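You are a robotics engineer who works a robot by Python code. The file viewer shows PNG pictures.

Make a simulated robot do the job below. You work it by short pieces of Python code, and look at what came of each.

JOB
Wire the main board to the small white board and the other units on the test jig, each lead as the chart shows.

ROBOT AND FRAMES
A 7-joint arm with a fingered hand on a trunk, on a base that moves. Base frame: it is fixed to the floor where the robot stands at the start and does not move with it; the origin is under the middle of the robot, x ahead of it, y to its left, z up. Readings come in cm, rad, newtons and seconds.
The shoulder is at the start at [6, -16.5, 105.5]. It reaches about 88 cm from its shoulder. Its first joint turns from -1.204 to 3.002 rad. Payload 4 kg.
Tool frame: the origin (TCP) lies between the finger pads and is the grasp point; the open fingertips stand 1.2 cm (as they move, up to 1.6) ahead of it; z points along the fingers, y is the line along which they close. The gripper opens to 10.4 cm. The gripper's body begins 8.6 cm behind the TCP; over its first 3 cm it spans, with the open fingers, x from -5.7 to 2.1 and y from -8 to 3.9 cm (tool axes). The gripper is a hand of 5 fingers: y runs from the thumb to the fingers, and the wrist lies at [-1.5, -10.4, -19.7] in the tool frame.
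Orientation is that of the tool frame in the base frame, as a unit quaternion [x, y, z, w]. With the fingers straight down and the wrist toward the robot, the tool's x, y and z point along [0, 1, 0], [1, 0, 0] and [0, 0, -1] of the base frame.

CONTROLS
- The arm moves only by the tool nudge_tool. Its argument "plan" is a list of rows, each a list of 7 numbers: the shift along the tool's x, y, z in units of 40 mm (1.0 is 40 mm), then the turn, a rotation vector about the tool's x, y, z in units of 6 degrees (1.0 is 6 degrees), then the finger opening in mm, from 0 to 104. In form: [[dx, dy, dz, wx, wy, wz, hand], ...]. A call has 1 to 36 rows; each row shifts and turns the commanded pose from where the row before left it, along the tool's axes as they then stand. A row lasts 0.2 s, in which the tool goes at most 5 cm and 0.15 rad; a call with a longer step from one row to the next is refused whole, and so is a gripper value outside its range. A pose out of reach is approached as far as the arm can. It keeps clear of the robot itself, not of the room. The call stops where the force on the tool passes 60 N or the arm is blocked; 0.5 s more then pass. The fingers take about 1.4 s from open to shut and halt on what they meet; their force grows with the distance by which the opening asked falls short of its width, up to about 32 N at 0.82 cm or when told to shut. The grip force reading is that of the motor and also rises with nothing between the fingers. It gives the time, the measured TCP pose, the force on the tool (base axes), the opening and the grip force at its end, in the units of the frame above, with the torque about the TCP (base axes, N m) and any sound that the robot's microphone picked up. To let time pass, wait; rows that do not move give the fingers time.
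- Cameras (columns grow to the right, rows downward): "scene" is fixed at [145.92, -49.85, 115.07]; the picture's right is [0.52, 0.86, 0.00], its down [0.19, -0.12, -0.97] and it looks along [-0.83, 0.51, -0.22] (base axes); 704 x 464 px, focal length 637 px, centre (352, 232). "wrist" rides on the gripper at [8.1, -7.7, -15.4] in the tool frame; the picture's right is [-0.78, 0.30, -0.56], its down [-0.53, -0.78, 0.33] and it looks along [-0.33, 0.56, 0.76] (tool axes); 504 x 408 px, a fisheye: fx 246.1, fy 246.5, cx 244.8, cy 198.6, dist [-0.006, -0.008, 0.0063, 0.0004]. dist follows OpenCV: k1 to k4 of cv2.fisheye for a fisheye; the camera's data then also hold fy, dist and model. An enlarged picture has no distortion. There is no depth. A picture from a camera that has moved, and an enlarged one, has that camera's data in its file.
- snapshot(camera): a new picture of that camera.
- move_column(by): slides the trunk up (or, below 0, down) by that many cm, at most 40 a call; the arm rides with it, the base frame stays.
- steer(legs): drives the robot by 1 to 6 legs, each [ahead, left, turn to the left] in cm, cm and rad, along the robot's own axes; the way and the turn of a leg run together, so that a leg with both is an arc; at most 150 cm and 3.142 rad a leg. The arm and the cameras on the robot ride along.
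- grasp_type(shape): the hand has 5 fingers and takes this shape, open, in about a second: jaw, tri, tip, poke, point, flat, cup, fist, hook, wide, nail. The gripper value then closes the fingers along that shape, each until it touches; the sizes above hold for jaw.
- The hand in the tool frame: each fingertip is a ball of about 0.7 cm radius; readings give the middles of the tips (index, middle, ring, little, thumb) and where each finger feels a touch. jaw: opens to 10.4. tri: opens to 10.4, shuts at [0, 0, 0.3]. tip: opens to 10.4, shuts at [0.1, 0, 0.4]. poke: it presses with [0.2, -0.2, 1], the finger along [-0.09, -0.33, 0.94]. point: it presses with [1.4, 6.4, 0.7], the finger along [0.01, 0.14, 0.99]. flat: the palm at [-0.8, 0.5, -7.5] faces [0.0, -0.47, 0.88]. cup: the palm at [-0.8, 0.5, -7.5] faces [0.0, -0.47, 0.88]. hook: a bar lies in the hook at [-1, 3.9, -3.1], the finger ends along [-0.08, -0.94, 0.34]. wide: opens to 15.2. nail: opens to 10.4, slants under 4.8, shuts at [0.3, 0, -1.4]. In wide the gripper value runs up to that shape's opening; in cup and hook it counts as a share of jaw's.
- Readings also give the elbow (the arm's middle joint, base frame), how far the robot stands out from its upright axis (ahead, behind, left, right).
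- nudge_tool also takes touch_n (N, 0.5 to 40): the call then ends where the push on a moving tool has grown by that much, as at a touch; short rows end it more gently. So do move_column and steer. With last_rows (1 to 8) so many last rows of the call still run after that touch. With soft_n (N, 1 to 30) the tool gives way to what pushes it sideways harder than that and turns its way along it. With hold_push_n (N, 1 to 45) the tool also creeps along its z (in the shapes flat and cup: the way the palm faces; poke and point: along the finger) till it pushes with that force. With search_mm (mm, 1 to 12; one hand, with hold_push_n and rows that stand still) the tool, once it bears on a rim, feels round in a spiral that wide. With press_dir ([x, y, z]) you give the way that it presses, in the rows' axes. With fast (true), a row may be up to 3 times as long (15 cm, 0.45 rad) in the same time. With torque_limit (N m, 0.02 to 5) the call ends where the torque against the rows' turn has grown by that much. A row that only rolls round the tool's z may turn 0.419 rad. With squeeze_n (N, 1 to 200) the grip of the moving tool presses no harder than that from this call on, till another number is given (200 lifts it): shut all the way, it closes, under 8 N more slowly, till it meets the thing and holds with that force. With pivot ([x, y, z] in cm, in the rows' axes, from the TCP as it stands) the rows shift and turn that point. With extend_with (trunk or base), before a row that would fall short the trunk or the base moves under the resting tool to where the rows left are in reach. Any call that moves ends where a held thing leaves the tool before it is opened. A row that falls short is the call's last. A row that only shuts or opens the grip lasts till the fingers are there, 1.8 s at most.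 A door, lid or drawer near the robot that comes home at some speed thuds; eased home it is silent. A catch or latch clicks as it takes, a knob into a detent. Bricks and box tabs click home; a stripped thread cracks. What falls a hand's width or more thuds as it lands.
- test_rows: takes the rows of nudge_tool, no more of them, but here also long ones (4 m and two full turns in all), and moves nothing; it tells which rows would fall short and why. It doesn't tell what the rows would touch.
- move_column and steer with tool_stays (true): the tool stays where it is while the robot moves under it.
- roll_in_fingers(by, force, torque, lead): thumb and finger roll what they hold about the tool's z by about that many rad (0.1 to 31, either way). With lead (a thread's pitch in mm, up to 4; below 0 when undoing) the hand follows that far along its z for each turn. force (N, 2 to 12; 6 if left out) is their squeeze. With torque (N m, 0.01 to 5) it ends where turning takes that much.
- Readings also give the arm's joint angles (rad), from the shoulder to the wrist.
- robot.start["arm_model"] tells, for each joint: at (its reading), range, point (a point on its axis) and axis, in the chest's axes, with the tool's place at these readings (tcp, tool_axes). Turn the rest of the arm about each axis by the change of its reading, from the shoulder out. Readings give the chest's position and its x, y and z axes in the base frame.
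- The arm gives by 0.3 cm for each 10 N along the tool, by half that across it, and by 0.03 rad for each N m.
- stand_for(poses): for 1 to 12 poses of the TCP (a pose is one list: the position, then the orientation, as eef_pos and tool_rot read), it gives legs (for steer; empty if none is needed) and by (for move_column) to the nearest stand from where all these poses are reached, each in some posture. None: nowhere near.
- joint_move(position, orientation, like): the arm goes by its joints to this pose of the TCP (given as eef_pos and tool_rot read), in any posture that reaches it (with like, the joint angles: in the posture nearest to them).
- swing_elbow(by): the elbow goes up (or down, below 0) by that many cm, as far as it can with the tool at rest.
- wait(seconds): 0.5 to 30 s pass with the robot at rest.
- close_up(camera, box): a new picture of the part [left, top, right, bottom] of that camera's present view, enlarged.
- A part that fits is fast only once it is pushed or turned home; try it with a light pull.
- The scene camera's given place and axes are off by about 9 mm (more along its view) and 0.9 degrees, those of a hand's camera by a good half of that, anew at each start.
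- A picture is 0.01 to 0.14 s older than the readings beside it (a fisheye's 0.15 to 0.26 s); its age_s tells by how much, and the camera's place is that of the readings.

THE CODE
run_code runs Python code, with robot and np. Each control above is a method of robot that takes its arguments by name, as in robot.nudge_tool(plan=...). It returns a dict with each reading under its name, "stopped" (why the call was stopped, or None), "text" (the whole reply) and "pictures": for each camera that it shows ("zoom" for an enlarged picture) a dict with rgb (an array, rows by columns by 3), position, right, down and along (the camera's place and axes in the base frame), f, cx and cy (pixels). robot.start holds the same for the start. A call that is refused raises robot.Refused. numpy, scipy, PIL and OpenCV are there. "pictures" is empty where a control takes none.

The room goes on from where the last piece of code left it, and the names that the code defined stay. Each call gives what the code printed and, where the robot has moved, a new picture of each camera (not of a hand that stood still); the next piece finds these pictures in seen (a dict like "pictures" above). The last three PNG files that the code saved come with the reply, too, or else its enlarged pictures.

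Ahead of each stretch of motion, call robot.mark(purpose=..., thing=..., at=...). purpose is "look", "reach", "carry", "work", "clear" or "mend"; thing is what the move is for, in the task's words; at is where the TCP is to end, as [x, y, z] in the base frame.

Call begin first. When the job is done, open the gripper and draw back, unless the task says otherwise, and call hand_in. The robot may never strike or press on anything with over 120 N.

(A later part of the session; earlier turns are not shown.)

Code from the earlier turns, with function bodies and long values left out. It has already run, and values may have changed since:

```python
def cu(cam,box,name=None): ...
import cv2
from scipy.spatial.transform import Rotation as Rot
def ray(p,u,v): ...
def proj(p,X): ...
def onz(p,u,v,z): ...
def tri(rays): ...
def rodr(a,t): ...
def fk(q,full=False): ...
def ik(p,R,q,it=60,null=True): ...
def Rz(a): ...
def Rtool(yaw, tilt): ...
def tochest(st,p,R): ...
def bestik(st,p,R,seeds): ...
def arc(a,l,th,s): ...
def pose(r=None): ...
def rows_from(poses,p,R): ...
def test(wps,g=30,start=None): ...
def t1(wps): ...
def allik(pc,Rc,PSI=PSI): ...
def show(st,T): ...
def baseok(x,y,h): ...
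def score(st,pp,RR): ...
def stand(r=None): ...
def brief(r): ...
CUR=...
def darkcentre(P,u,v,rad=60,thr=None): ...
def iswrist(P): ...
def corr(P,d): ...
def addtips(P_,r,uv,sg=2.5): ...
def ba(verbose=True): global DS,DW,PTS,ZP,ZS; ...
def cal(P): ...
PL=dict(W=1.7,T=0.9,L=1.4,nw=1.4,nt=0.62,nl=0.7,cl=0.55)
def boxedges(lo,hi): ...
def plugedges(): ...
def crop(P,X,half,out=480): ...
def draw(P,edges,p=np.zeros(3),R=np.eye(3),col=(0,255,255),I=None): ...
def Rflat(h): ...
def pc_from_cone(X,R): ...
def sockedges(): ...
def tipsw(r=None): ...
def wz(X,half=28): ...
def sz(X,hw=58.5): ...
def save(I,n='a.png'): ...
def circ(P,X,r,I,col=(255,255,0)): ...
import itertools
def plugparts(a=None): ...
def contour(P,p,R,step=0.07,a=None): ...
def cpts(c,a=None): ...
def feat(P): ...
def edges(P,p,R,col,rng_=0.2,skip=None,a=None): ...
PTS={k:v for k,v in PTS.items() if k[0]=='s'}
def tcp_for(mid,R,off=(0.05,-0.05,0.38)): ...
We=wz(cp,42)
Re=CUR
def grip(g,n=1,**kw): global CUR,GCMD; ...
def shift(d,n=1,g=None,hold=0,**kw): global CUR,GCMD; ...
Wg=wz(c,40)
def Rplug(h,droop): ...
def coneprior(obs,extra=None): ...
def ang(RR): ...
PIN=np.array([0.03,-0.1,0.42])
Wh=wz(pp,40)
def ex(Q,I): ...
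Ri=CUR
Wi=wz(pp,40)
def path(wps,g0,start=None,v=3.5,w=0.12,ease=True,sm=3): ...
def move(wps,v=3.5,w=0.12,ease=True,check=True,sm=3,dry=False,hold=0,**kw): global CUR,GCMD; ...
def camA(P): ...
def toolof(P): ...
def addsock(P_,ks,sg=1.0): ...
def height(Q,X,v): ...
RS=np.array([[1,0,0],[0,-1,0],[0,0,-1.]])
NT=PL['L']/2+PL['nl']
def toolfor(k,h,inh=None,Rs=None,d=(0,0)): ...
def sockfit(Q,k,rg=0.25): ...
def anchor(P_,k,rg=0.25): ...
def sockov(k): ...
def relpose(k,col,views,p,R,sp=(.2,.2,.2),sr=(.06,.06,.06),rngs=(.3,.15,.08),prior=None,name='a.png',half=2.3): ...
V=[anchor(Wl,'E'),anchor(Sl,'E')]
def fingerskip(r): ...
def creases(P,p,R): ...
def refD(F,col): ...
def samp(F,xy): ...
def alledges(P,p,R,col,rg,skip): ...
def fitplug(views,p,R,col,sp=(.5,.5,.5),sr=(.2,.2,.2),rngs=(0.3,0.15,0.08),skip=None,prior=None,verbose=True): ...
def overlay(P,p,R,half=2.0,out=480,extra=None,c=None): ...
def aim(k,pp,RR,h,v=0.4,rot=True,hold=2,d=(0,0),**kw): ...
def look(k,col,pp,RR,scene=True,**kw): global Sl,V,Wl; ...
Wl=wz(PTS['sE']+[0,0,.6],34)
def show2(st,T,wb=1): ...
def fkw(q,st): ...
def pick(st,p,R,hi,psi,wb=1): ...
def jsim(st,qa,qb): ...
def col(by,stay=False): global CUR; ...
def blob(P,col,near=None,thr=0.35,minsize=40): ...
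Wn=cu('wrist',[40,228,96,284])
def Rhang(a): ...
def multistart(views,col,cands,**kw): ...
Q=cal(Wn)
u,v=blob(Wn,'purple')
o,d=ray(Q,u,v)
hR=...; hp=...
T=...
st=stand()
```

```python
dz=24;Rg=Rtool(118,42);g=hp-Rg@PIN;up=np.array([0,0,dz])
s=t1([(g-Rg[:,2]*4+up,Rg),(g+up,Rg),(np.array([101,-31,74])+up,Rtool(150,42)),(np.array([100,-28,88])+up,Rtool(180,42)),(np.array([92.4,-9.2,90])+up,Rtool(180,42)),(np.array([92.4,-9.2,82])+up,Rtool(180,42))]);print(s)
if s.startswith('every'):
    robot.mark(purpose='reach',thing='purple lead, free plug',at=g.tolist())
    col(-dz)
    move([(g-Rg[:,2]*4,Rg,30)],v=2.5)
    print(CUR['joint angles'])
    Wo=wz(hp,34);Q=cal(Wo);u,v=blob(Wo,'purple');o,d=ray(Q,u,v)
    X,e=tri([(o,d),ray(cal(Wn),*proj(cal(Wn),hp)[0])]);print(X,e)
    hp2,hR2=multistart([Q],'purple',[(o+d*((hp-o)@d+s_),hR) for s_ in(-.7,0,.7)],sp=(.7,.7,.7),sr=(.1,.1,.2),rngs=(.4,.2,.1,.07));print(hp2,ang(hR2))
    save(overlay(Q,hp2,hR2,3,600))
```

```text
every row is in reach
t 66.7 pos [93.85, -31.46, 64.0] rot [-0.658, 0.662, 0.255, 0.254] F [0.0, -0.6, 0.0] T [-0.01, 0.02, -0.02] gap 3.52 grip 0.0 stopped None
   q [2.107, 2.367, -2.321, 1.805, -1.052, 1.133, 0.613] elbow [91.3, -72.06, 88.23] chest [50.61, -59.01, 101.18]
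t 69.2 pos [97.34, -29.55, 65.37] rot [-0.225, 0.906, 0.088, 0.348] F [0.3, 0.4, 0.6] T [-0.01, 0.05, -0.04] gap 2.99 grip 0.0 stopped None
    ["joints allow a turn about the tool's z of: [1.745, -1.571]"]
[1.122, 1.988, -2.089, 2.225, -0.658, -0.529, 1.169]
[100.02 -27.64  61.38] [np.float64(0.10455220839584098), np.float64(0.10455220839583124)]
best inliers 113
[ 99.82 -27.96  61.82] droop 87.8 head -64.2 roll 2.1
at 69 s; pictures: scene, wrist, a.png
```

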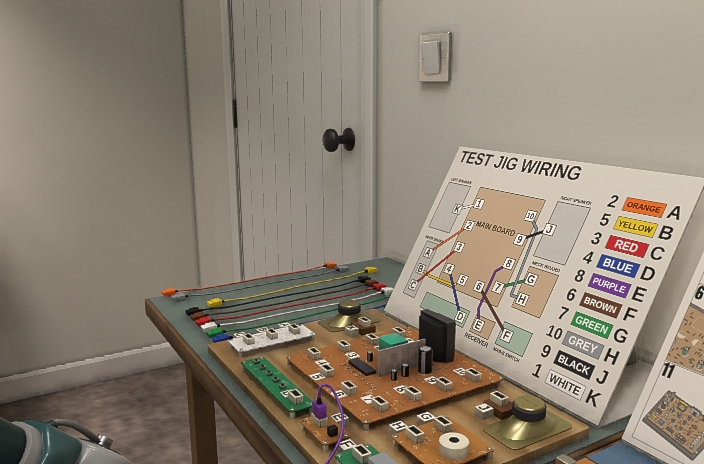

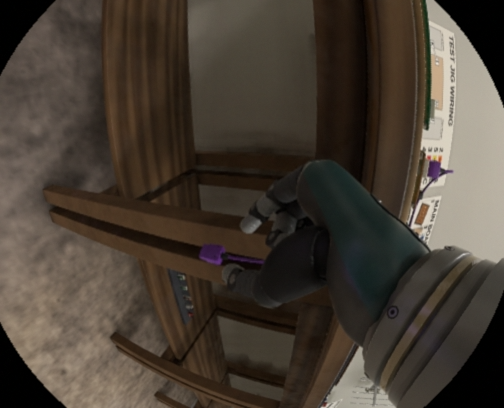

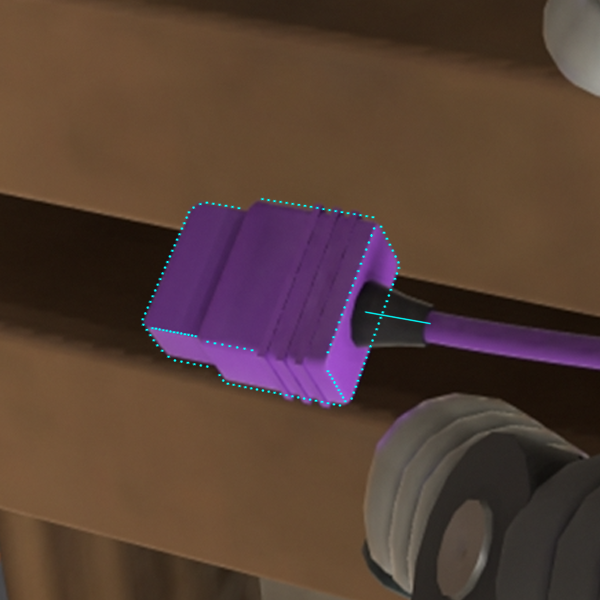

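```python
def solo(P_,p,R,col,r=None,prior=None,offs=(-.4,0,.4)):
    Q=cal(P_) if 'anch' not in P_ else P_;d=p-Q['position'];d/=np.linalg.norm(d)
    return multistart([Q],col,[(p+d*s_,R) for s_ in offs],sp=(1,1,1),sr=(.1,.1,.1),rngs=(.3,.15,.1,.07),skip=fingerskip(r) if r else None,prior=prior)
pi_,Ri2=pose(Ri)
for P_,p_,R_,r_ in [(Wi,np.array([41.85,-27.45,77.58]),Rplug(-90,21),Ri),(Wg,np.array([41.94,-27.51,77.39]),Rplug(-90,18),None),(We,np.array([42.15,-20.39,78.44]),Rflat(-90),Re),(Wh,np.array([41.94,-27.51,77.39]),Rplug(-90,18),None)]:
    a,b=solo(P_,p_,R_,'purple',r_);d=p_-cal(P_)['position'];d/=np.linalg.norm(d);print('depth error',round((a-p_)@d,2),ang(b))
Wo2=wz(hp,34);a,b=solo(Wo2,hp2,hR2,'purple');print(a,ang(b),Wo2['position']-Wo['position'])
```

```text
best inliers 73
depth error 0.25 droop 17.8 head 1.4 roll -0.8
best inliers 104
depth error 0.06 droop 17.5 head 2.0 roll 0.9
best inliers 97
depth error 0.53 droop -7.4 head 4.7 roll -0.6
best inliers 113
depth error 0.19 droop 17.4 head 2.1 roll 0.5
best inliers 114
[ 99.83 -27.95  61.81] droop 87.8 head -64.3 roll 2.1 [0. 0. 0.]
at 69 s; pictures: 180_zoom.png
```

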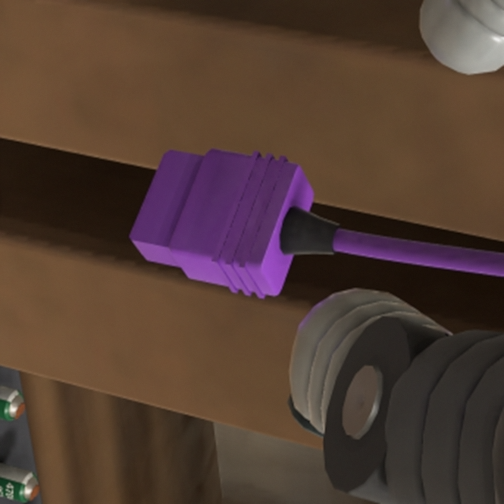

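```python
PIN=np.array([0.05,-0.03,0.38])
def inhR(t):
    t=np.radians(t);return np.array([[0,-1,0],[np.cos(t),0,-np.sin(t)],[np.sin(t),0,np.cos(t)]]).T
def unbias(Q,p):return p-(p-Q['position'])*0.009
def graspof(p,R,t,near):
    c=[(RR_@inhR(t).T,RR_) for RR_ in(R,R@Rz(np.pi))];Rg,RR_=max(c,key=lambda x:np.trace(x[0]@near.T));return p-Rg@PIN,Rg,RR_
hp=unbias(cal(Wo2),a);g,Rg,hR=graspof(hp,b,44,pose()[1]);print(g,Rg)
move([(g,Rg,28)],v=1.2,hold=2)
Wo=wz(hp,38);Q=cal(Wo);a,b=solo(Wo,hp,hR,'purple',CUR);a=unbias(Q,a);p,R=toolof(Wo);print(a,ang(b),'in tool',R.T@(a-p),R.T@b)
save(overlay(Q,a,b,3,600))
```

```text
[ 99.48 -28.16  62.21] [[-0.64 -0.43  0.63]
 [-0.34  0.9   0.27]
 [-0.69 -0.04 -0.73]]
t 70.8 pos [99.59, -27.94, 62.37] rot [-0.215, 0.904, 0.064, 0.365] F [-0.5, 0.5, -0.1] T [0.0, -0.01, 0.01] gap 2.77 grip 0.1 stopped None
    ['mean force: [-0.3, 0.06, 0.26]', "joints allow a turn about the tool's z of: [1.92, -1.571]"]
best inliers 106
[100.   -27.93  61.69] droop 87.4 head -66.5 roll 1.8 in tool [-0.04 -0.18  0.71] [[ 0.04  0.7   0.71]
 [-1.    0.04  0.01]
 [-0.02 -0.71  0.7 ]]
at 71 s; pictures: scene, wrist, a.png
```

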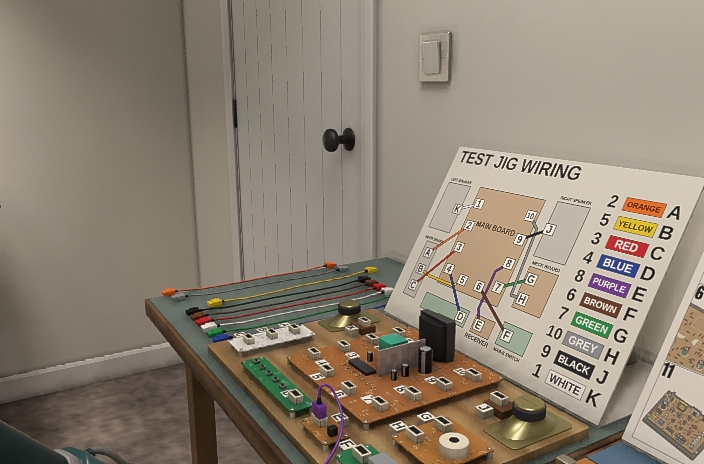

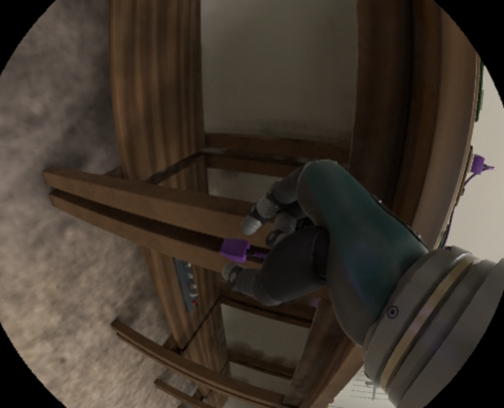

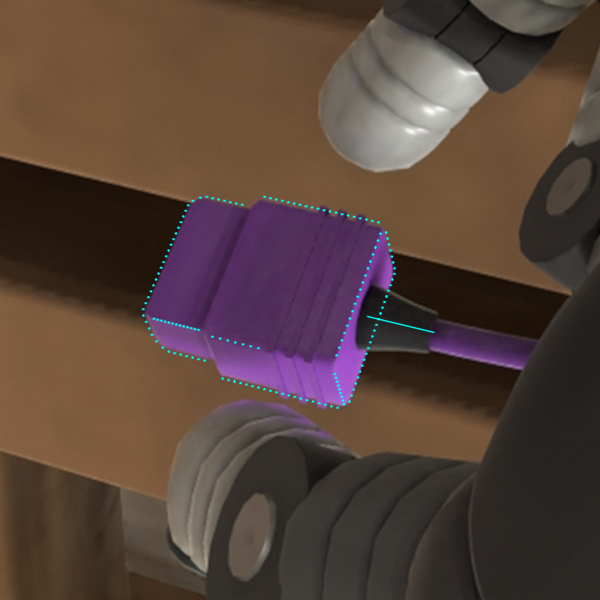

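```python
d=R.T@(a-p)-PIN;shift(pose()[1]@(d*0.9),2)
grip(0,3,squeeze_n=20)
Wo=wz(hp,34);Q=cal(Wo);p,R=toolof(Wo);a,b=solo(Wo,p+R@[0.05,0,0.3],b,'purple',CUR);a=unbias(Q,a);print(a,ang(b),'in tool',R.T@(a-p),R.T@b)
save(overlay(Q,a,b,2.6,600));print(CUR['joint angles'])
```

```text
t 71.7 pos [99.86, -27.93, 62.16] rot [-0.215, 0.904, 0.064, 0.365] F [0.9, 0.2, -0.2] T [0.01, 0.03, -0.02] gap 2.77 grip 0.0 stopped None
    ["joints allow a turn about the tool's z of: [1.92, -1.571]"]
t 73.5 pos [99.87, -27.93, 62.16] rot [-0.215, 0.904, 0.064, 0.365] F [-0.3, 0.0, 0.0] T [0.03, 0.0, 0.04] gap 0.0 grip 7.9 stopped stopped in row 3: the held thing left the tool; the commanded pose is now the measured one
    ['mean force: [-0.16, 0.19, -0.19]', "joints allow a turn about the tool's z of: [1.92, -1.571]", 'stopped in row 3: the held thing left the tool; the commanded pose is now the measured one']
Traceback (most recent call last):
  File "code63", line 4, in <module>
    Wo=wz(hp,34);Q=cal(Wo);p,R=toolof(Wo);a,b=solo(Wo,p+R@[0.05,0,0.3],b,'purple',CUR);a=unbias(Q,a);print(a,ang(b),'in tool',R.T@(a-p),R.T@b)
                                              ~~~~^^^^^^^^^^^^^^^^^^^^^^^^^^^^^^^^^^^^
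  File "code61", line 4, in solo
    return multistart([Q],col,[(p+d*s_,R) for s_ in offs],sp=(1,1,1),sr=(.1,.1,.1),rngs=(.3,.15,.1,.07),skip=fingerskip(r) if r else None,prior=prior)
  File "code57", line 9, in multistart
    print('best inliers',best[0]);return best[1],best[2]
                         ~~~~^^^
TypeError: 'NoneType' object is not subscriptable
at 74 s; pictures: scene, wrist, 189_zoom.png
```

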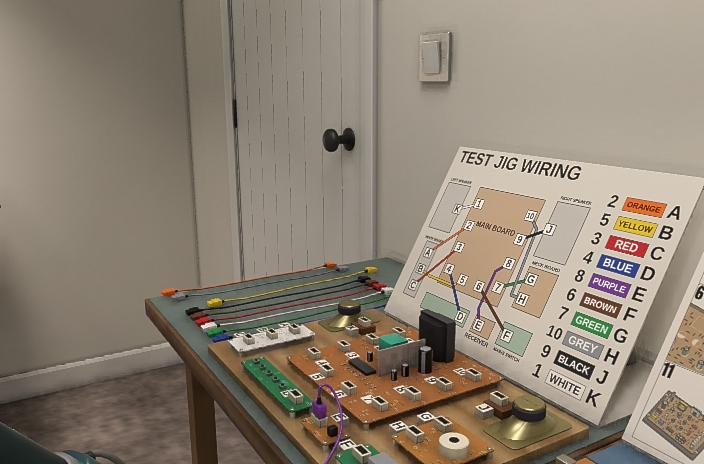

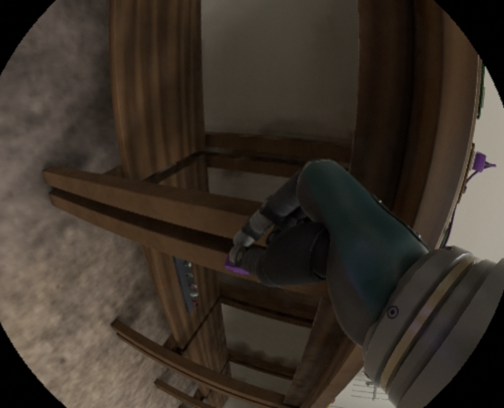

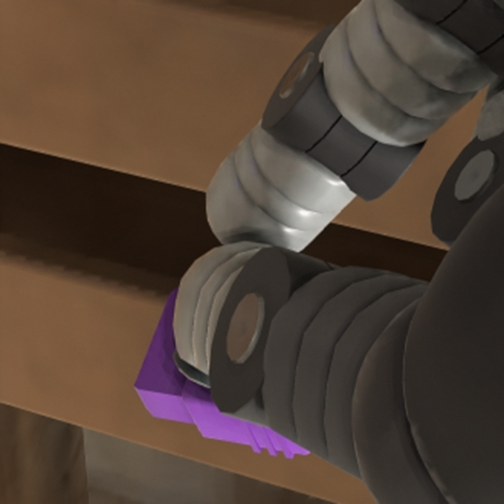

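```python
robot.mark(purpose='mend',thing='purple lead, free plug',at=g.tolist())
g,Rg,hR=graspof(np.array([99.75,-28.0,61.9]),hR,51,pose()[1])
move([(g-Rg[:,2]*0.2,Rg,30)],v=0.5,w=0.03,hold=6)
def wlook(col,p,R,half=38,name='a.png',r=None,offs=(-.5,0,.5),find=False):
    global Wo,Q
    Wo=wz(p,half);Q=cal(Wo)
    if find:
        o,d=ray(Q,*blob(Wo,col));p=o+d*((p-o)@d)
    a,b=solo(Wo,p,R,col,r or CUR,offs=offs);a=unbias(Q,a);tp,tR=toolof(Wo)
    print(a,ang(b),'in tool',tR.T@(a-tp),'axes x',tR.T@b[:,0],'z',tR.T@b[:,2]);save(overlay(Q,a+(a-Q['position'])*0.009,b,2.8,560),name)
    return a,b,tR.T@(a-tp),tR.T@b
a,b,o_,_=wlook('purple',np.array([99.75,-28.0,61.9]),hR,find=True)
```

```text
t 76.6 pos [99.22, -28.33, 62.3] rot [-0.21, 0.88, 0.078, 0.419] F [-0.1, -0.3, 0.2] T [0.02, -0.03, 0.01] gap 2.91 grip 0.1 stopped None
    ['mean force: [0.15, 0.19, 0.3]', "joints allow a turn about the tool's z of: [1.396, -3.84]"]
best inliers 106
[ 99.83 -28.24  61.68] droop 88.0 head -64.9 roll 1.8 in tool [ 0.06 -0.21  0.85] axes x [ 0.01 -1.   -0.01] z [0.78 0.   0.62]
at 77 s; pictures: scene, wrist, a.png
```

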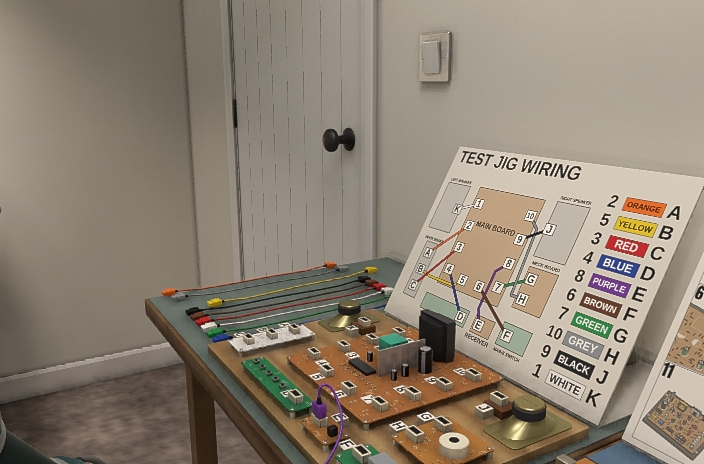

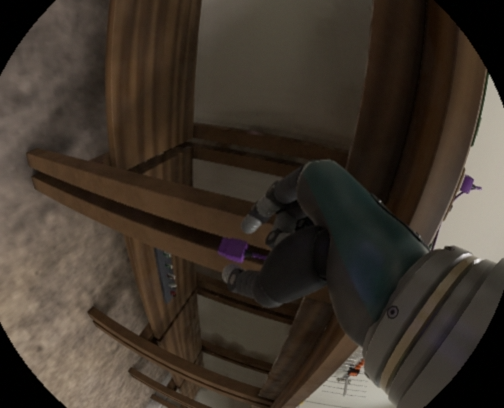

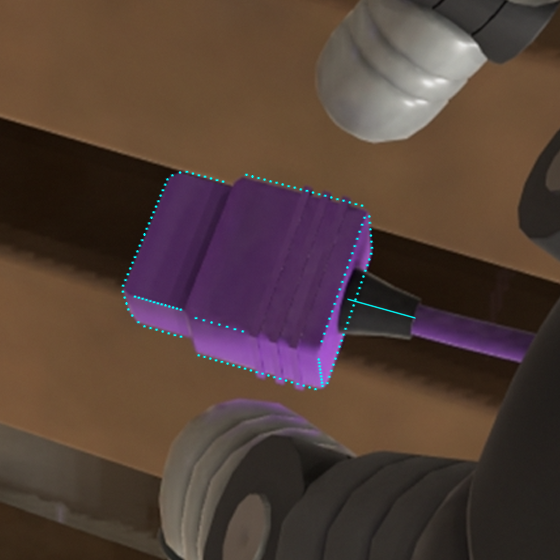

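```python
PIN=np.array([0.08,-0.03,0.27])
shift(pose()[1]@(o_-PIN),2,hold=3)
a,b,o_,_=wlook('purple',a,b)
```

```text
t 77.7 pos [100.05, -28.17, 61.93] rot [-0.21, 0.88, 0.077, 0.419] F [0.0, 0.5, 0.4] T [-0.04, -0.03, 0.03] gap 2.91 grip 0.0 stopped None
    ['mean force: [0.05, 0.06, 0.28]', "joints allow a turn about the tool's z of: [1.571, -3.142]"]
best inliers 103
[100.1  -27.9   61.67] droop 84.7 head -65.9 roll 3.3 in tool [-0.14  0.19  0.5 ] axes x [ 0.   -1.   -0.03] z [ 0.81 -0.02  0.58]
at 78 s; pictures: scene, wrist, a.png
```

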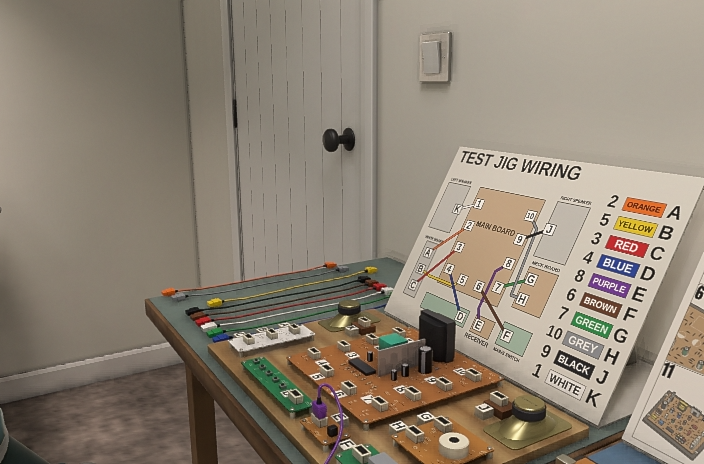

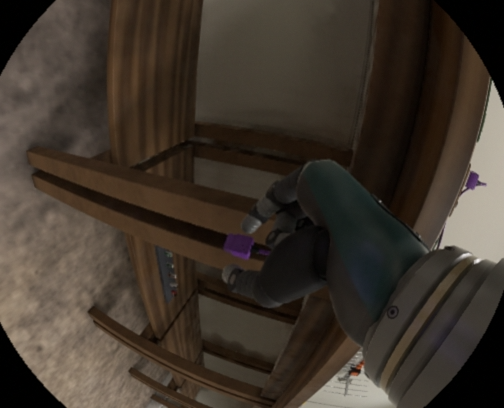

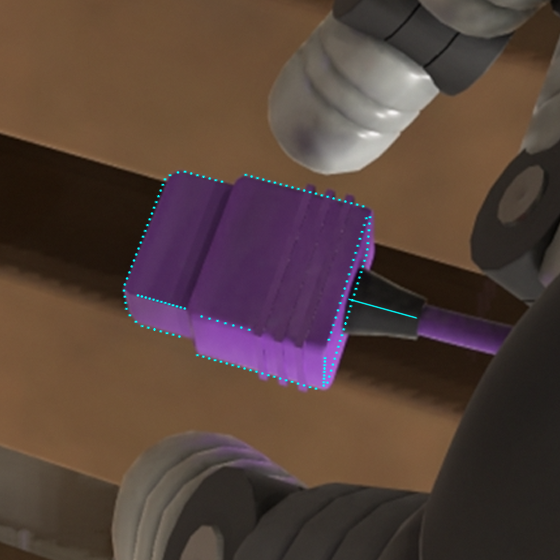

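```python
p,R=pose();Rn=R@rodr(np.array([0,1.,0]),-np.radians(7))
move([(p+R@PIN-Rn@PIN+R@[0,0.1,0],Rn,30)],v=0.5,w=0.03,hold=5)
a,b,o_,_=wlook('purple',a,b)
print('offset across thickness',(o_-PIN)@_[:,1],'along',(o_-PIN)@_[:,2])
```

```text
t 80.2 pos [99.74, -27.95, 61.95] rot [-0.202, 0.854, 0.09, 0.472] F [-1.0, 0.5, 0.4] T [0.02, 0.0, -0.01] gap 2.91 grip 0.1 stopped None
    ['mean force: [-0.04, 0.1, 0.39]', "joints allow a turn about the tool's z of: [1.222, -3.665]"]
best inliers 93
[ 99.72 -28.23  61.56] droop 85.4 head -54.2 roll 1.8 in tool [ 0.13 -0.26  0.03] axes x [-0.09 -0.98  0.15] z [ 0.88 -0.01  0.48]
offset across thickness 0.27460955401631115 along -0.0711108790024765
at 80 s; pictures: scene, wrist, a.png
```

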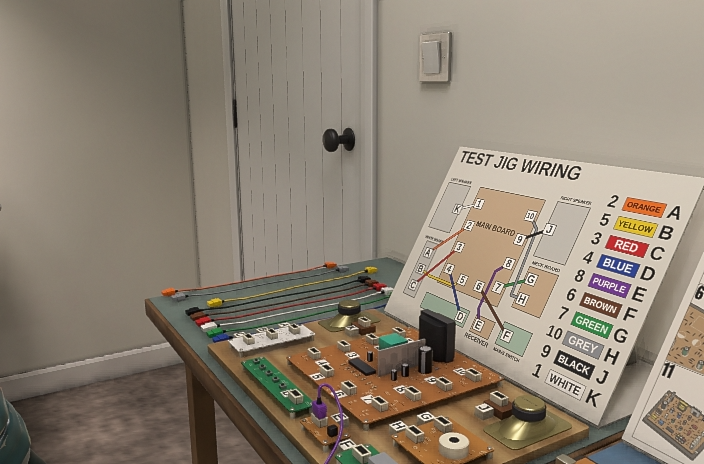

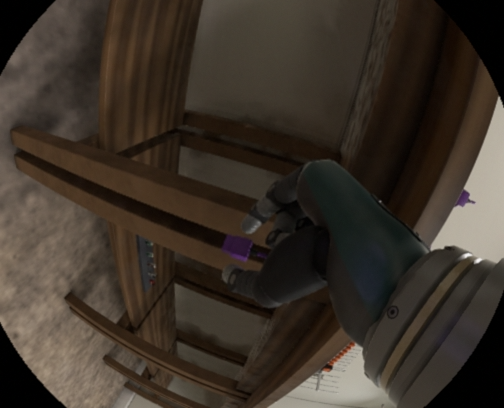

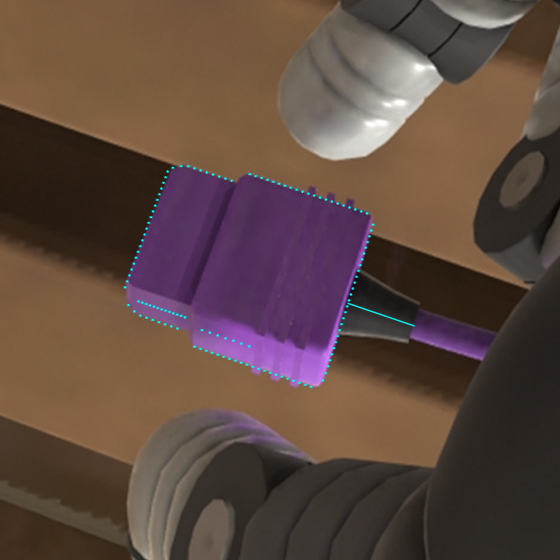

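```python
def fit1(Q,p,R,col,r=None,sr=(.04,.04,.03),offs=(-.4,0,.4)):
    d=p-Q['position'];d/=np.linalg.norm(d)
    a,b=multistart([Q],col,[(p+d*s_,R) for s_ in offs],sp=(1,1,1),sr=sr,rngs=(.3,.15,.1,.07),skip=fingerskip(r) if r else None);return a,b
tp,tR=toolof(Wo)
for hd in (-60,-65,-70):
    Rr=Rz(np.radians(hd-np.degrees(np.arctan2(hR[1,0],hR[0,0]))+180))@hR
    a2,b2=fit1(Q,a+(a-Q['position'])*0.009,Rr,'purple',CUR,sr=(.04,.04,.005));print(hd,ang(b2),tR.T@(unbias(Q,a2)-tp))
    if hd==-65:I1=overlay(Q,a2,b2,1.7,700)
save(np.hstack([I1,crop(cal(Wo2),hp2,1.7,700)['rgb']]))
```

```text
best inliers 92
-60 droop 89.3 head 119.9 roll -0.6 [ 0.03 -0.15  0.25]
best inliers 108
-65 droop 88.8 head 115.0 roll -1.0 [ 0.01 -0.12  0.29]
best inliers 91
-70 droop 88.3 head 110.1 roll -1.7 [ 0.06 -0.19  0.19]
at 80 s; pictures: a.png
```

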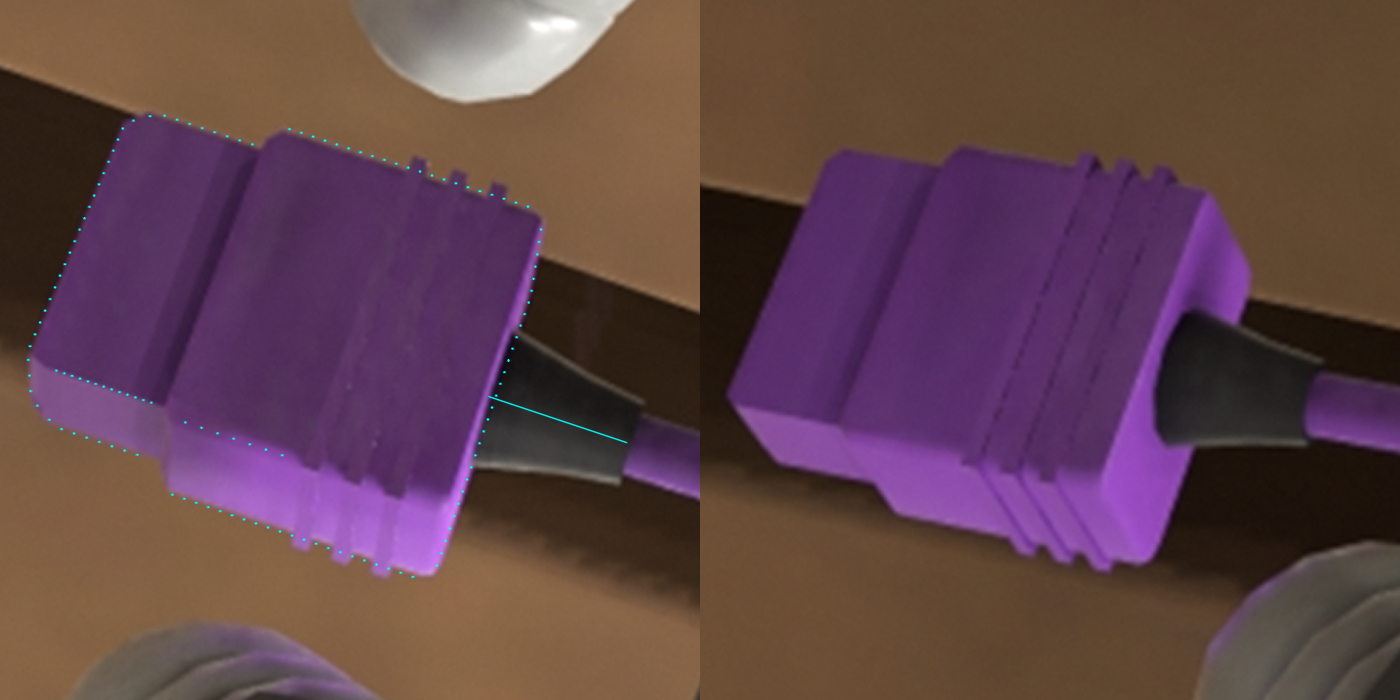

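```python
def solo(P_,p,R,col,r=None,prior=None,offs=(-.4,.1),yaws=(-6,-3,0,3,6),sr=(.05,.05,.025)):
    Q=cal(P_);d=p-Q['position'];d/=np.linalg.norm(d)
    return multistart([Q],col,[(p+d*s_,R@Rz(np.radians(y))) for s_ in offs for y in yaws],sp=(1,1,1),sr=sr,rngs=(.3,.15,.1,.07),skip=fingerskip(r) if r else None,prior=prior)
robot.mark(purpose='reach',thing='purple lead, free plug',at=pose()[0].tolist())
grip(0,1,squeeze_n=7)
if CUR['finger_gap']>0.6:
    grip(0,2,squeeze_n=20)
    p,R=pose();a,b,o_,r_=wlook('purple',p+R@[0.05,0,.3],b2,offs=(-.2,.2))
```

```text
t 81.7 pos [99.75, -27.96, 61.95] rot [-0.202, 0.854, 0.09, 0.472] F [0.6, -0.5, 0.5] T [-0.05, -0.02, 0.0] gap 0.98 grip 6.4 stopped None
    ['mean force: [-0.09, -0.01, -0.01]', 'touch: [[0.08, 0.75, 0.45], -, -, -, [-0.07, -0.92, 0.3]]', "joints allow a turn about the tool's z of: [1.222, -3.665]"]
t 82.6 pos [99.74, -27.96, 61.94] rot [-0.202, 0.854, 0.09, 0.472] F [-0.1, -0.1, -0.6] T [-0.02, 0.02, 0.01] gap 0.93 grip 20.2 stopped None
    ['mean force: [0.19, -0.01, -0.13]', 'touch: [[0.14, 0.81, 0.4], -, -, -, [0.01, -0.85, 0.31]]', "joints allow a turn about the tool's z of: [1.222, -3.665]"]
best inliers 89
[ 99.85 -28.    61.52] droop 86.6 head 115.1 roll -3.2 in tool [ 0.04 -0.11  0.23] axes x [0.01 1.   0.02] z [ 0.83 -0.02  0.56]
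at 83 s; pictures: scene, wrist, a.png
```

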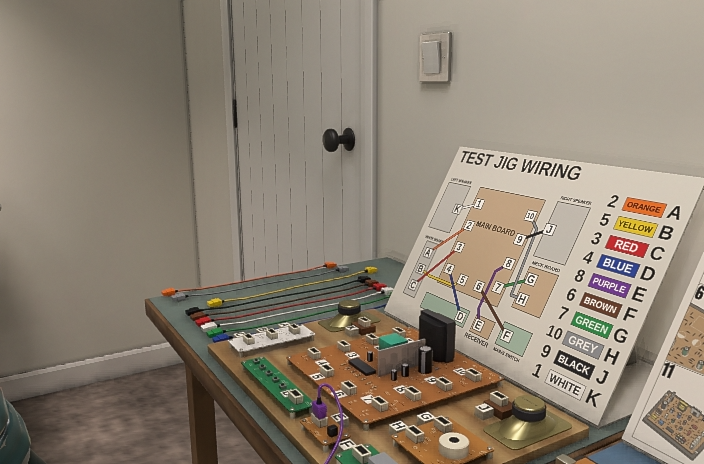

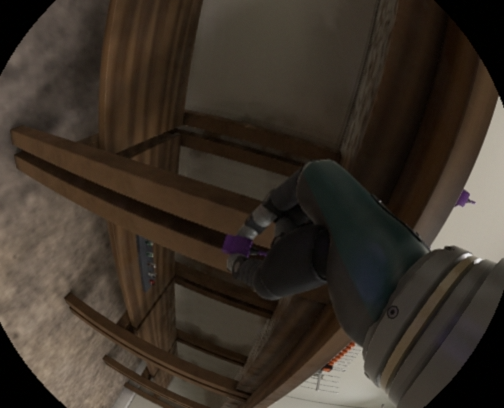

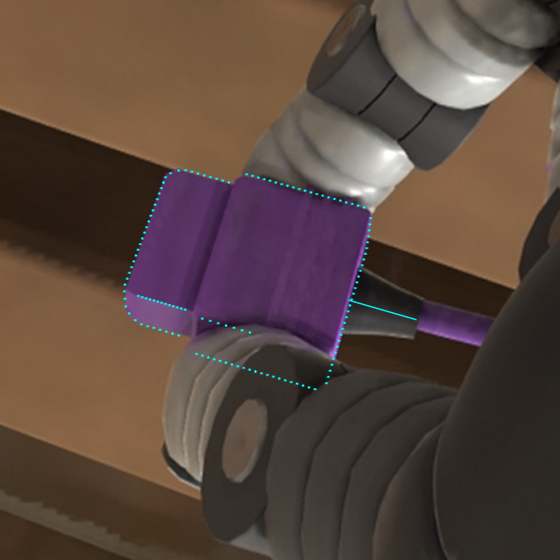

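```python
if r_[1,0]>0:r_=r_@Rz(np.pi)
INH=(np.array([0.05,-0.03,0.27]),Rot.from_matrix([r_,inhR(57)]).mean(weights=[2,1]).as_matrix())
pt,Rt=toolfor('8',1.0);print(pt,CUR['joint angles'])
wp=[([100,-31,74],Rtool(150,55),0),([99.5,-30,88],Rt,0),([98,-19,90],Rt,0),(pt+[1,-1,3.5],Rt,0),(pt,Rt,0)]
if move(wp,v=2.5,dry=True):
    robot.mark(purpose='carry',thing='purple plug to socket 8',at=pt.tolist())
    move(wp,v=2.5,sm=4,hold=2);print(CUR['joint angles'],CUR['elbow'])
    p,R=pose();pp,RR=look('8','purple',p+R@INH[0],R@INH[1],sr=(.04,.04,.03),rngs=(.3,.15,.1,.07),half=2.6)
```

```text
[92.29 -9.21 83.65] [1.063, 1.716, -2.244, 2.091, -0.819, -0.99, 1.237]
ok 23
t 88.5 pos [92.19, -9.47, 83.65] rot [0.623, -0.622, -0.34, -0.33] F [1.0, 0.5, 0.0] T [0.01, -0.01, 0.03] gap 0.93 grip 20.4 stopped None
    ['mean force: [-0.08, 0.08, -0.12]', 'touch: [[0.11, 0.81, 0.45], -, -, -, [0.0, -0.83, 0.28]]', "joints allow a turn about the tool's z of: [3.316, -1.047]"]
[-0.314, 2.238, -0.609, 1.737, -2.267, -0.925, 2.74] [93.77, -45.05, 119.65]
  socket 8 shift cm [ 0.17 -0.11] edges [ 9  8 10  5]
  socket 8 shift cm [-0.01 -0.01] edges [10 10 10 10]
purple fit shift [ 0.16 -0.15  0.11] turn [-2.6  1.  -0.1] inliers 77 / 80
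nose rel [ 0.08 -0.17  0.9 ] rot err deg (base axes) [-2.6 -1.1  0.3] [64, 16]
at 88 s; pictures: scene, wrist, a.png
```

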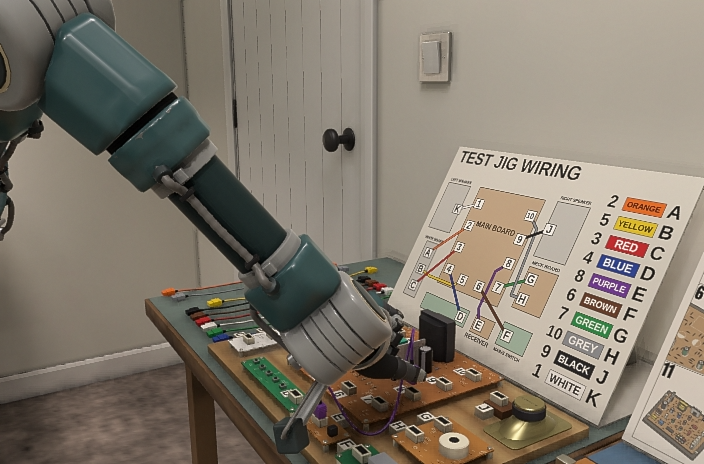

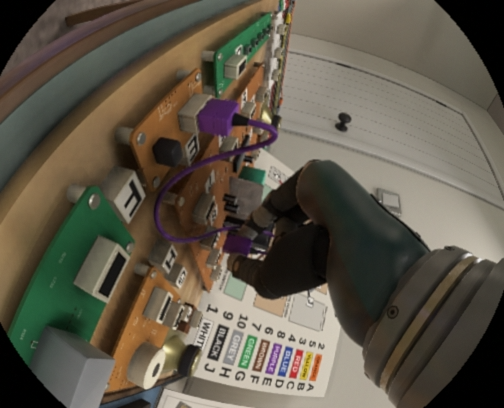

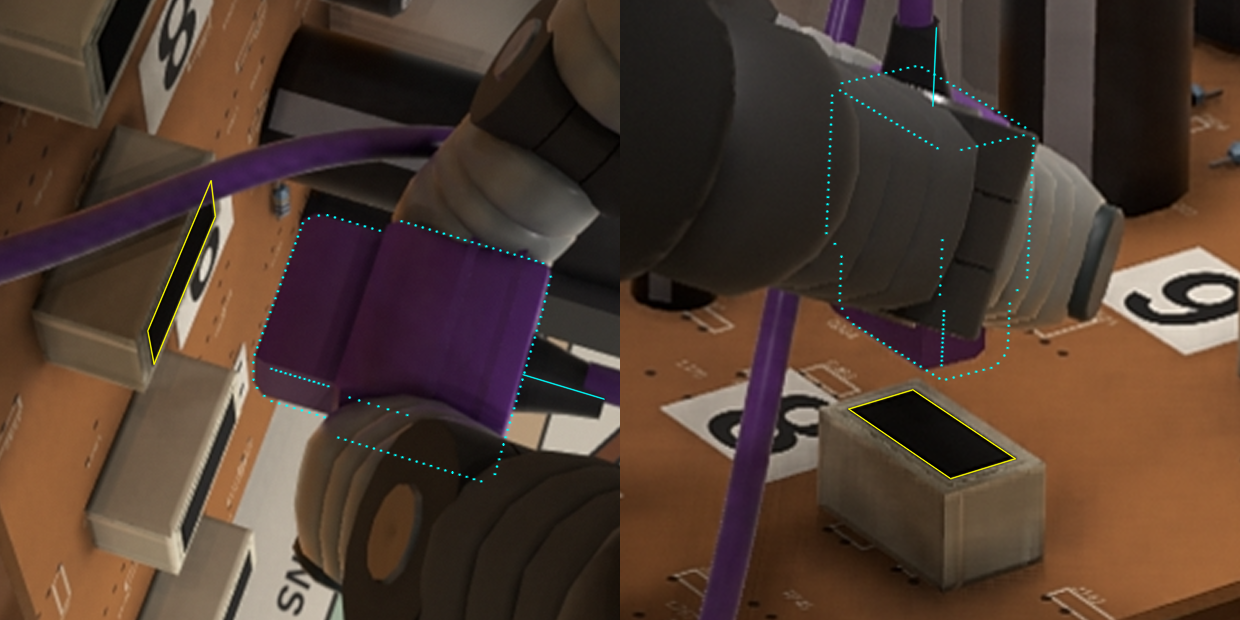

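```python
def relpose(k,col,views,p,R,sp=(.2,.2,.2),sr=(.04,.04,.03),rngs=(.2,.12,.07),cones=None,name='a.png',half=2.4,offs=(-.45,-.3,-.15,0,.15,.3,.45)):
    global CROPS
    sk=fingerskip(CUR);Q=views[0];d=p-Q['position'];d/=np.linalg.norm(d)
    p1,R1=fitplug([Q],p,R,col,sp=(.4,.4,.4),sr=sr,rngs=(.35,.2,.1),skip=sk,prior=lambda a,b:[(a-p)@d/0.02],verbose=False)
    pr=coneprior([(views[i],u,v) for i,u,v in cones]) if cones else None
    if len(views)>1:
        best=None
        for s_ in offs:
            a,b=fitplug(views,p1+d*s_,R,col,sp=sp,sr=sr,rngs=rngs,skip=sk,prior=pr,verbose=False)
            n=[int((np.abs(((proj(P,a+M@b.T)-e)*N).sum(1))/sc<0.03).sum()) for P,M,e,N,sc in fitplug.E]
            sco=n[0]+2*sum(n[1:])-3*((a-p)@d/0.2)**2/4
            if best is None or sco>best[0]:best=(sco,a,b,n)
        _,pp,RR,n=best
    else:pp,RR,n=p1,R1,[len(fitplug.E[0][1])]
    nose=pp+RR[:,2]*NT-PTS['s'+k];Rs=RS if RR[0,0]>0 else RS@Rz(np.pi)
    print('nose rel',nose.round(3),'rot err deg',np.degrees(Rot.from_matrix(RR@Rs.T).as_rotvec()).round(1),'inliers',n,'along ray',round((pp-p)@d,2))
    c=(pp+PTS['s'+k])/2;CROPS=[crop(Q,c,half,620) for Q in views]
    save(np.hstack([overlay(Q,pp,RR,half,620,sockov(k),c=c) for Q in views]),name)
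    return pp,RR
def uncrop(i,u,v):
    C_=CROPS[i];Q=V[i];s=C_['f']/Q['f'];u-=620*i
    return i,(u-C_['cx'])/s+Q['cx'],(v-C_['cy'])/s+Q['cy']
pp,RR=relpose('8','purple',V,p+R@INH[0],R@INH[1],half=2.6)
```

```text
nose rel [ 0.08 -0.18  0.9 ] rot err deg [-2.6 -1.   0.4] inliers [63, 16] along ray 0.08
at 88 s; pictures: a.png
```

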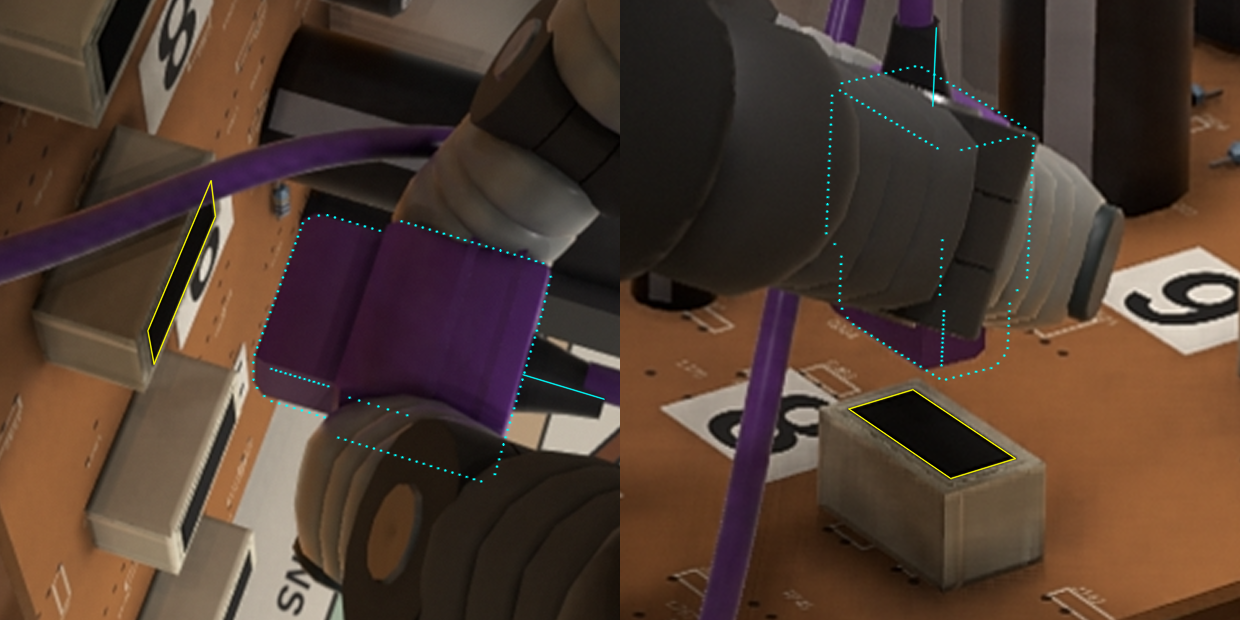

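```python
c=PTS['s8']+[0,0,0.6]
Wz=wz(c+[0,0,.3],30);A=crop(cal(Wz),c,1.5,700);B=crop(V[1],c,1.5,700)
def gam(I,g=0.6):return (255*(I/255.)**g).astype(np.uint8)
save(np.hstack([gam(A['rgb']),gam(B['rgb'])]))
print(proj(A,PTS['s8']+np.array([[.725,-.335,0],[.725,.335,0],[-.725,-.335,0]])),Wz['position'],Wl['position'])
```

```text
[[149.79 427.05]
 [162.14 492.8 ]
 [274.33 130.88]] [100.01 -26.69  85.28] [100.01 -26.69  85.28]
at 88 s; pictures: a.png
```

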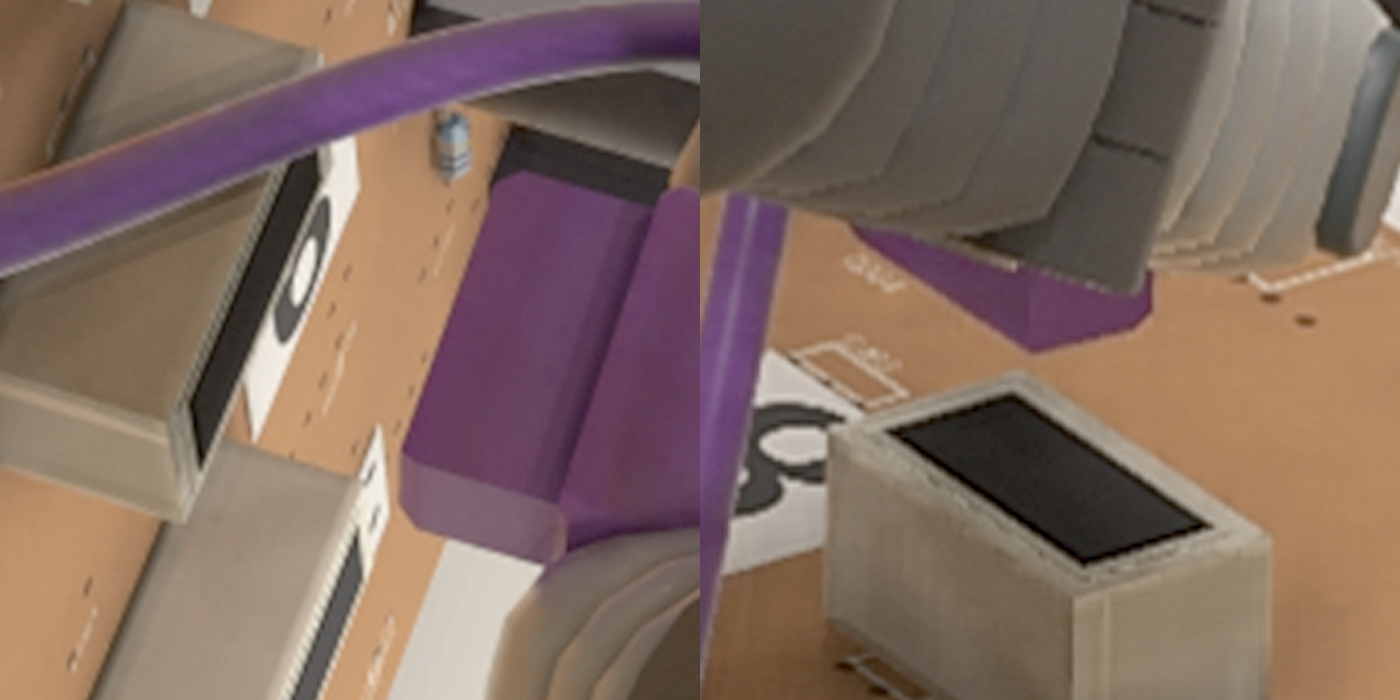

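```python
Xs=PTS['s8']+[.725,-.335,0]
A2=dict(A);d=np.array([188,404])-proj(A,Xs)[0];A2['cx']+=d[0];A2['cy']+=d[1];print(d,proj(B,Xs))
X,e=tri([ray(A2,401,457),ray(B,335,352)]);print(X-PTS['s8'],e)
X,e=tri([ray(A2,401,497),ray(B,440,322)]);print(X-PTS['s8'],e)
print(proj(V[0],Xs),proj(cal(Wl),Xs),(V[0]['cx']-Wl['cx'])/Wl['f'],(V[0]['cy']-Wl['cy'])/Wl['f'],d/A['f'])
```

```text
[ 38.21 -23.05] [[385.13 566.33]]
[ 0.75 -0.61  1.02] [np.float64(0.056130453364891045), np.float64(0.05613045336489118)]
[ 0.68 -0.01  0.97] [np.float64(0.05643878981488078), np.float64(0.05643878981490239)]
[[165.28 250.  ]] [[152.74 257.67]] 0.008634522586359923 -0.0052828195239497085 [ 0.01 -0.  ]
at 88 s; pictures: none, as the robot has not moved
```

```python
PL.update(tw=0.05,tp=0.07,tl=0.1)
def plugparts(a=None):
    a=a or PL;b=a['bv'];h=np.array([a['W'],a['T'],a['L']])/2
    body=[np.array(s)*(h-b*(1-np.eye(3)[k])) for s in itertools.product((-1,1),repeat=3) for k in range(3)]
    z1=a['L']/2+a['nl'];nose=[]
    for sx,sy in itertools.product((-1,1),repeat=2):
        nose+= [[sx*a['nw']/2,sy*a['nt']/2,a['L']/2-.1],[sx*a['nw']/2,sy*a['nt']/2,z1-a['tl']],[sx*(a['nw']/2-a['tw']),sy*(a['nt']/2-a['tp']),z1]]
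    return [np.array(body),np.array(nose)]
ims=[]
for P_,p_,R_ in [(Wg,np.array([41.94,-27.51,77.39]),Rplug(-90,18)),(Wo2,hp2,hR2),(We,np.array([42.15,-20.39,78.44]),Rflat(-90))]:
    a,b=solo(P_,p_,R_,'purple');Q=crop(cal(P_),a+b[:,2]*1.05,1.15,470);I=gam(Q['rgb'],0.7);V_=plugparts()[1]
    for x in proj(Q,a+V_@b.T):cv2.circle(I,(int(x[0]*16),int(x[1]*16)),20,(0,255,255),-1,cv2.LINE_AA,4)
    ims.append(I)
save(np.hstack(ims))
```

```text
best inliers 106
best inliers 111
best inliers 99
at 88 s; pictures: a.png
```

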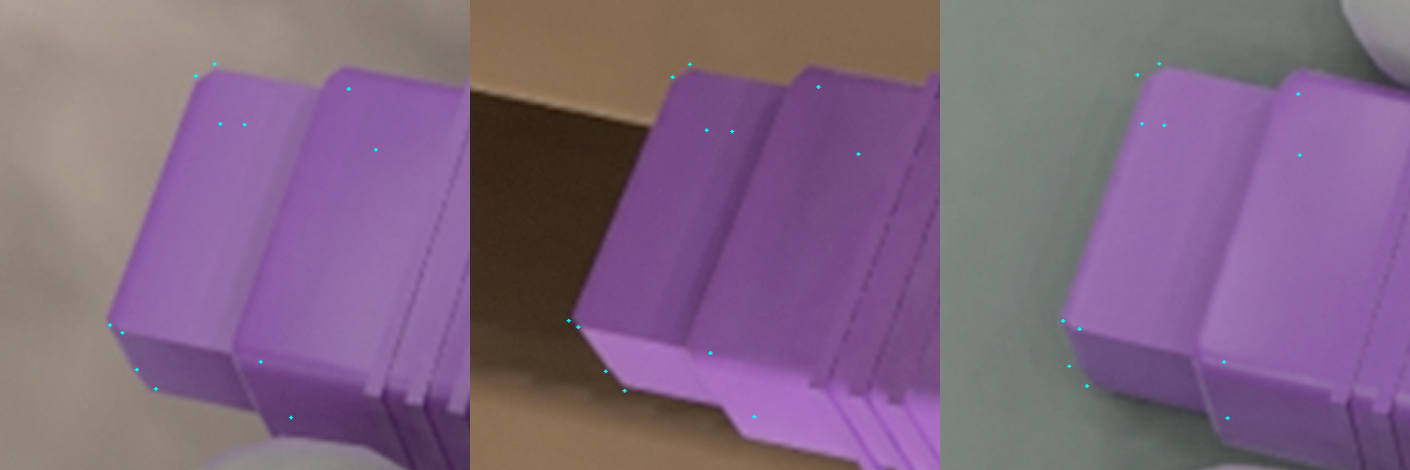

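```python
PL.update(nw=1.41,nt=0.66,nl=0.69,tw=0.05,tp=0.06,tl=0.11);NT=PL['L']/2+PL['nl']
RR=Rot.from_rotvec(np.radians([-1.5,-0.8,0.2])).as_matrix()@RS;pp=PTS['s8']+[0.06,-0.31,0.98]-RR[:,2]*NT
pp,RR=aim('8',pp,RR,0.35)
pp,RR=look('8','purple',pp,RR,sr=(.02,.02,.02),rngs=(.12,.07),half=1.8,offs=(-.15,0,.15))
```

```text
t 89.3 pos [92.28, -9.28, 82.96] rot [-0.618, 0.62, 0.351, 0.333] F [0.0, 0.0, 0.6] T [0.04, -0.02, 0.03] gap 0.93 grip 20.0 stopped None
    ['mean force: [0.03, 0.29, -0.39]', 'touch: [[0.15, 0.82, 0.39], -, -, -, [-0.02, -0.79, 0.34]]', "joints allow a turn about the tool's z of: [3.142, -1.222]"]
  socket 8 shift cm [-0.01 -0.08] edges [10  5 10  5]
  socket 8 shift cm [-0.01 -0.01] edges [10 10  3  8]
nose rel [0.04 0.07 0.31] rot err deg [-0.5  0.4 -0.1] inliers [50, 13] along ray 0.06
at 89 s; pictures: scene, wrist, a.png
```

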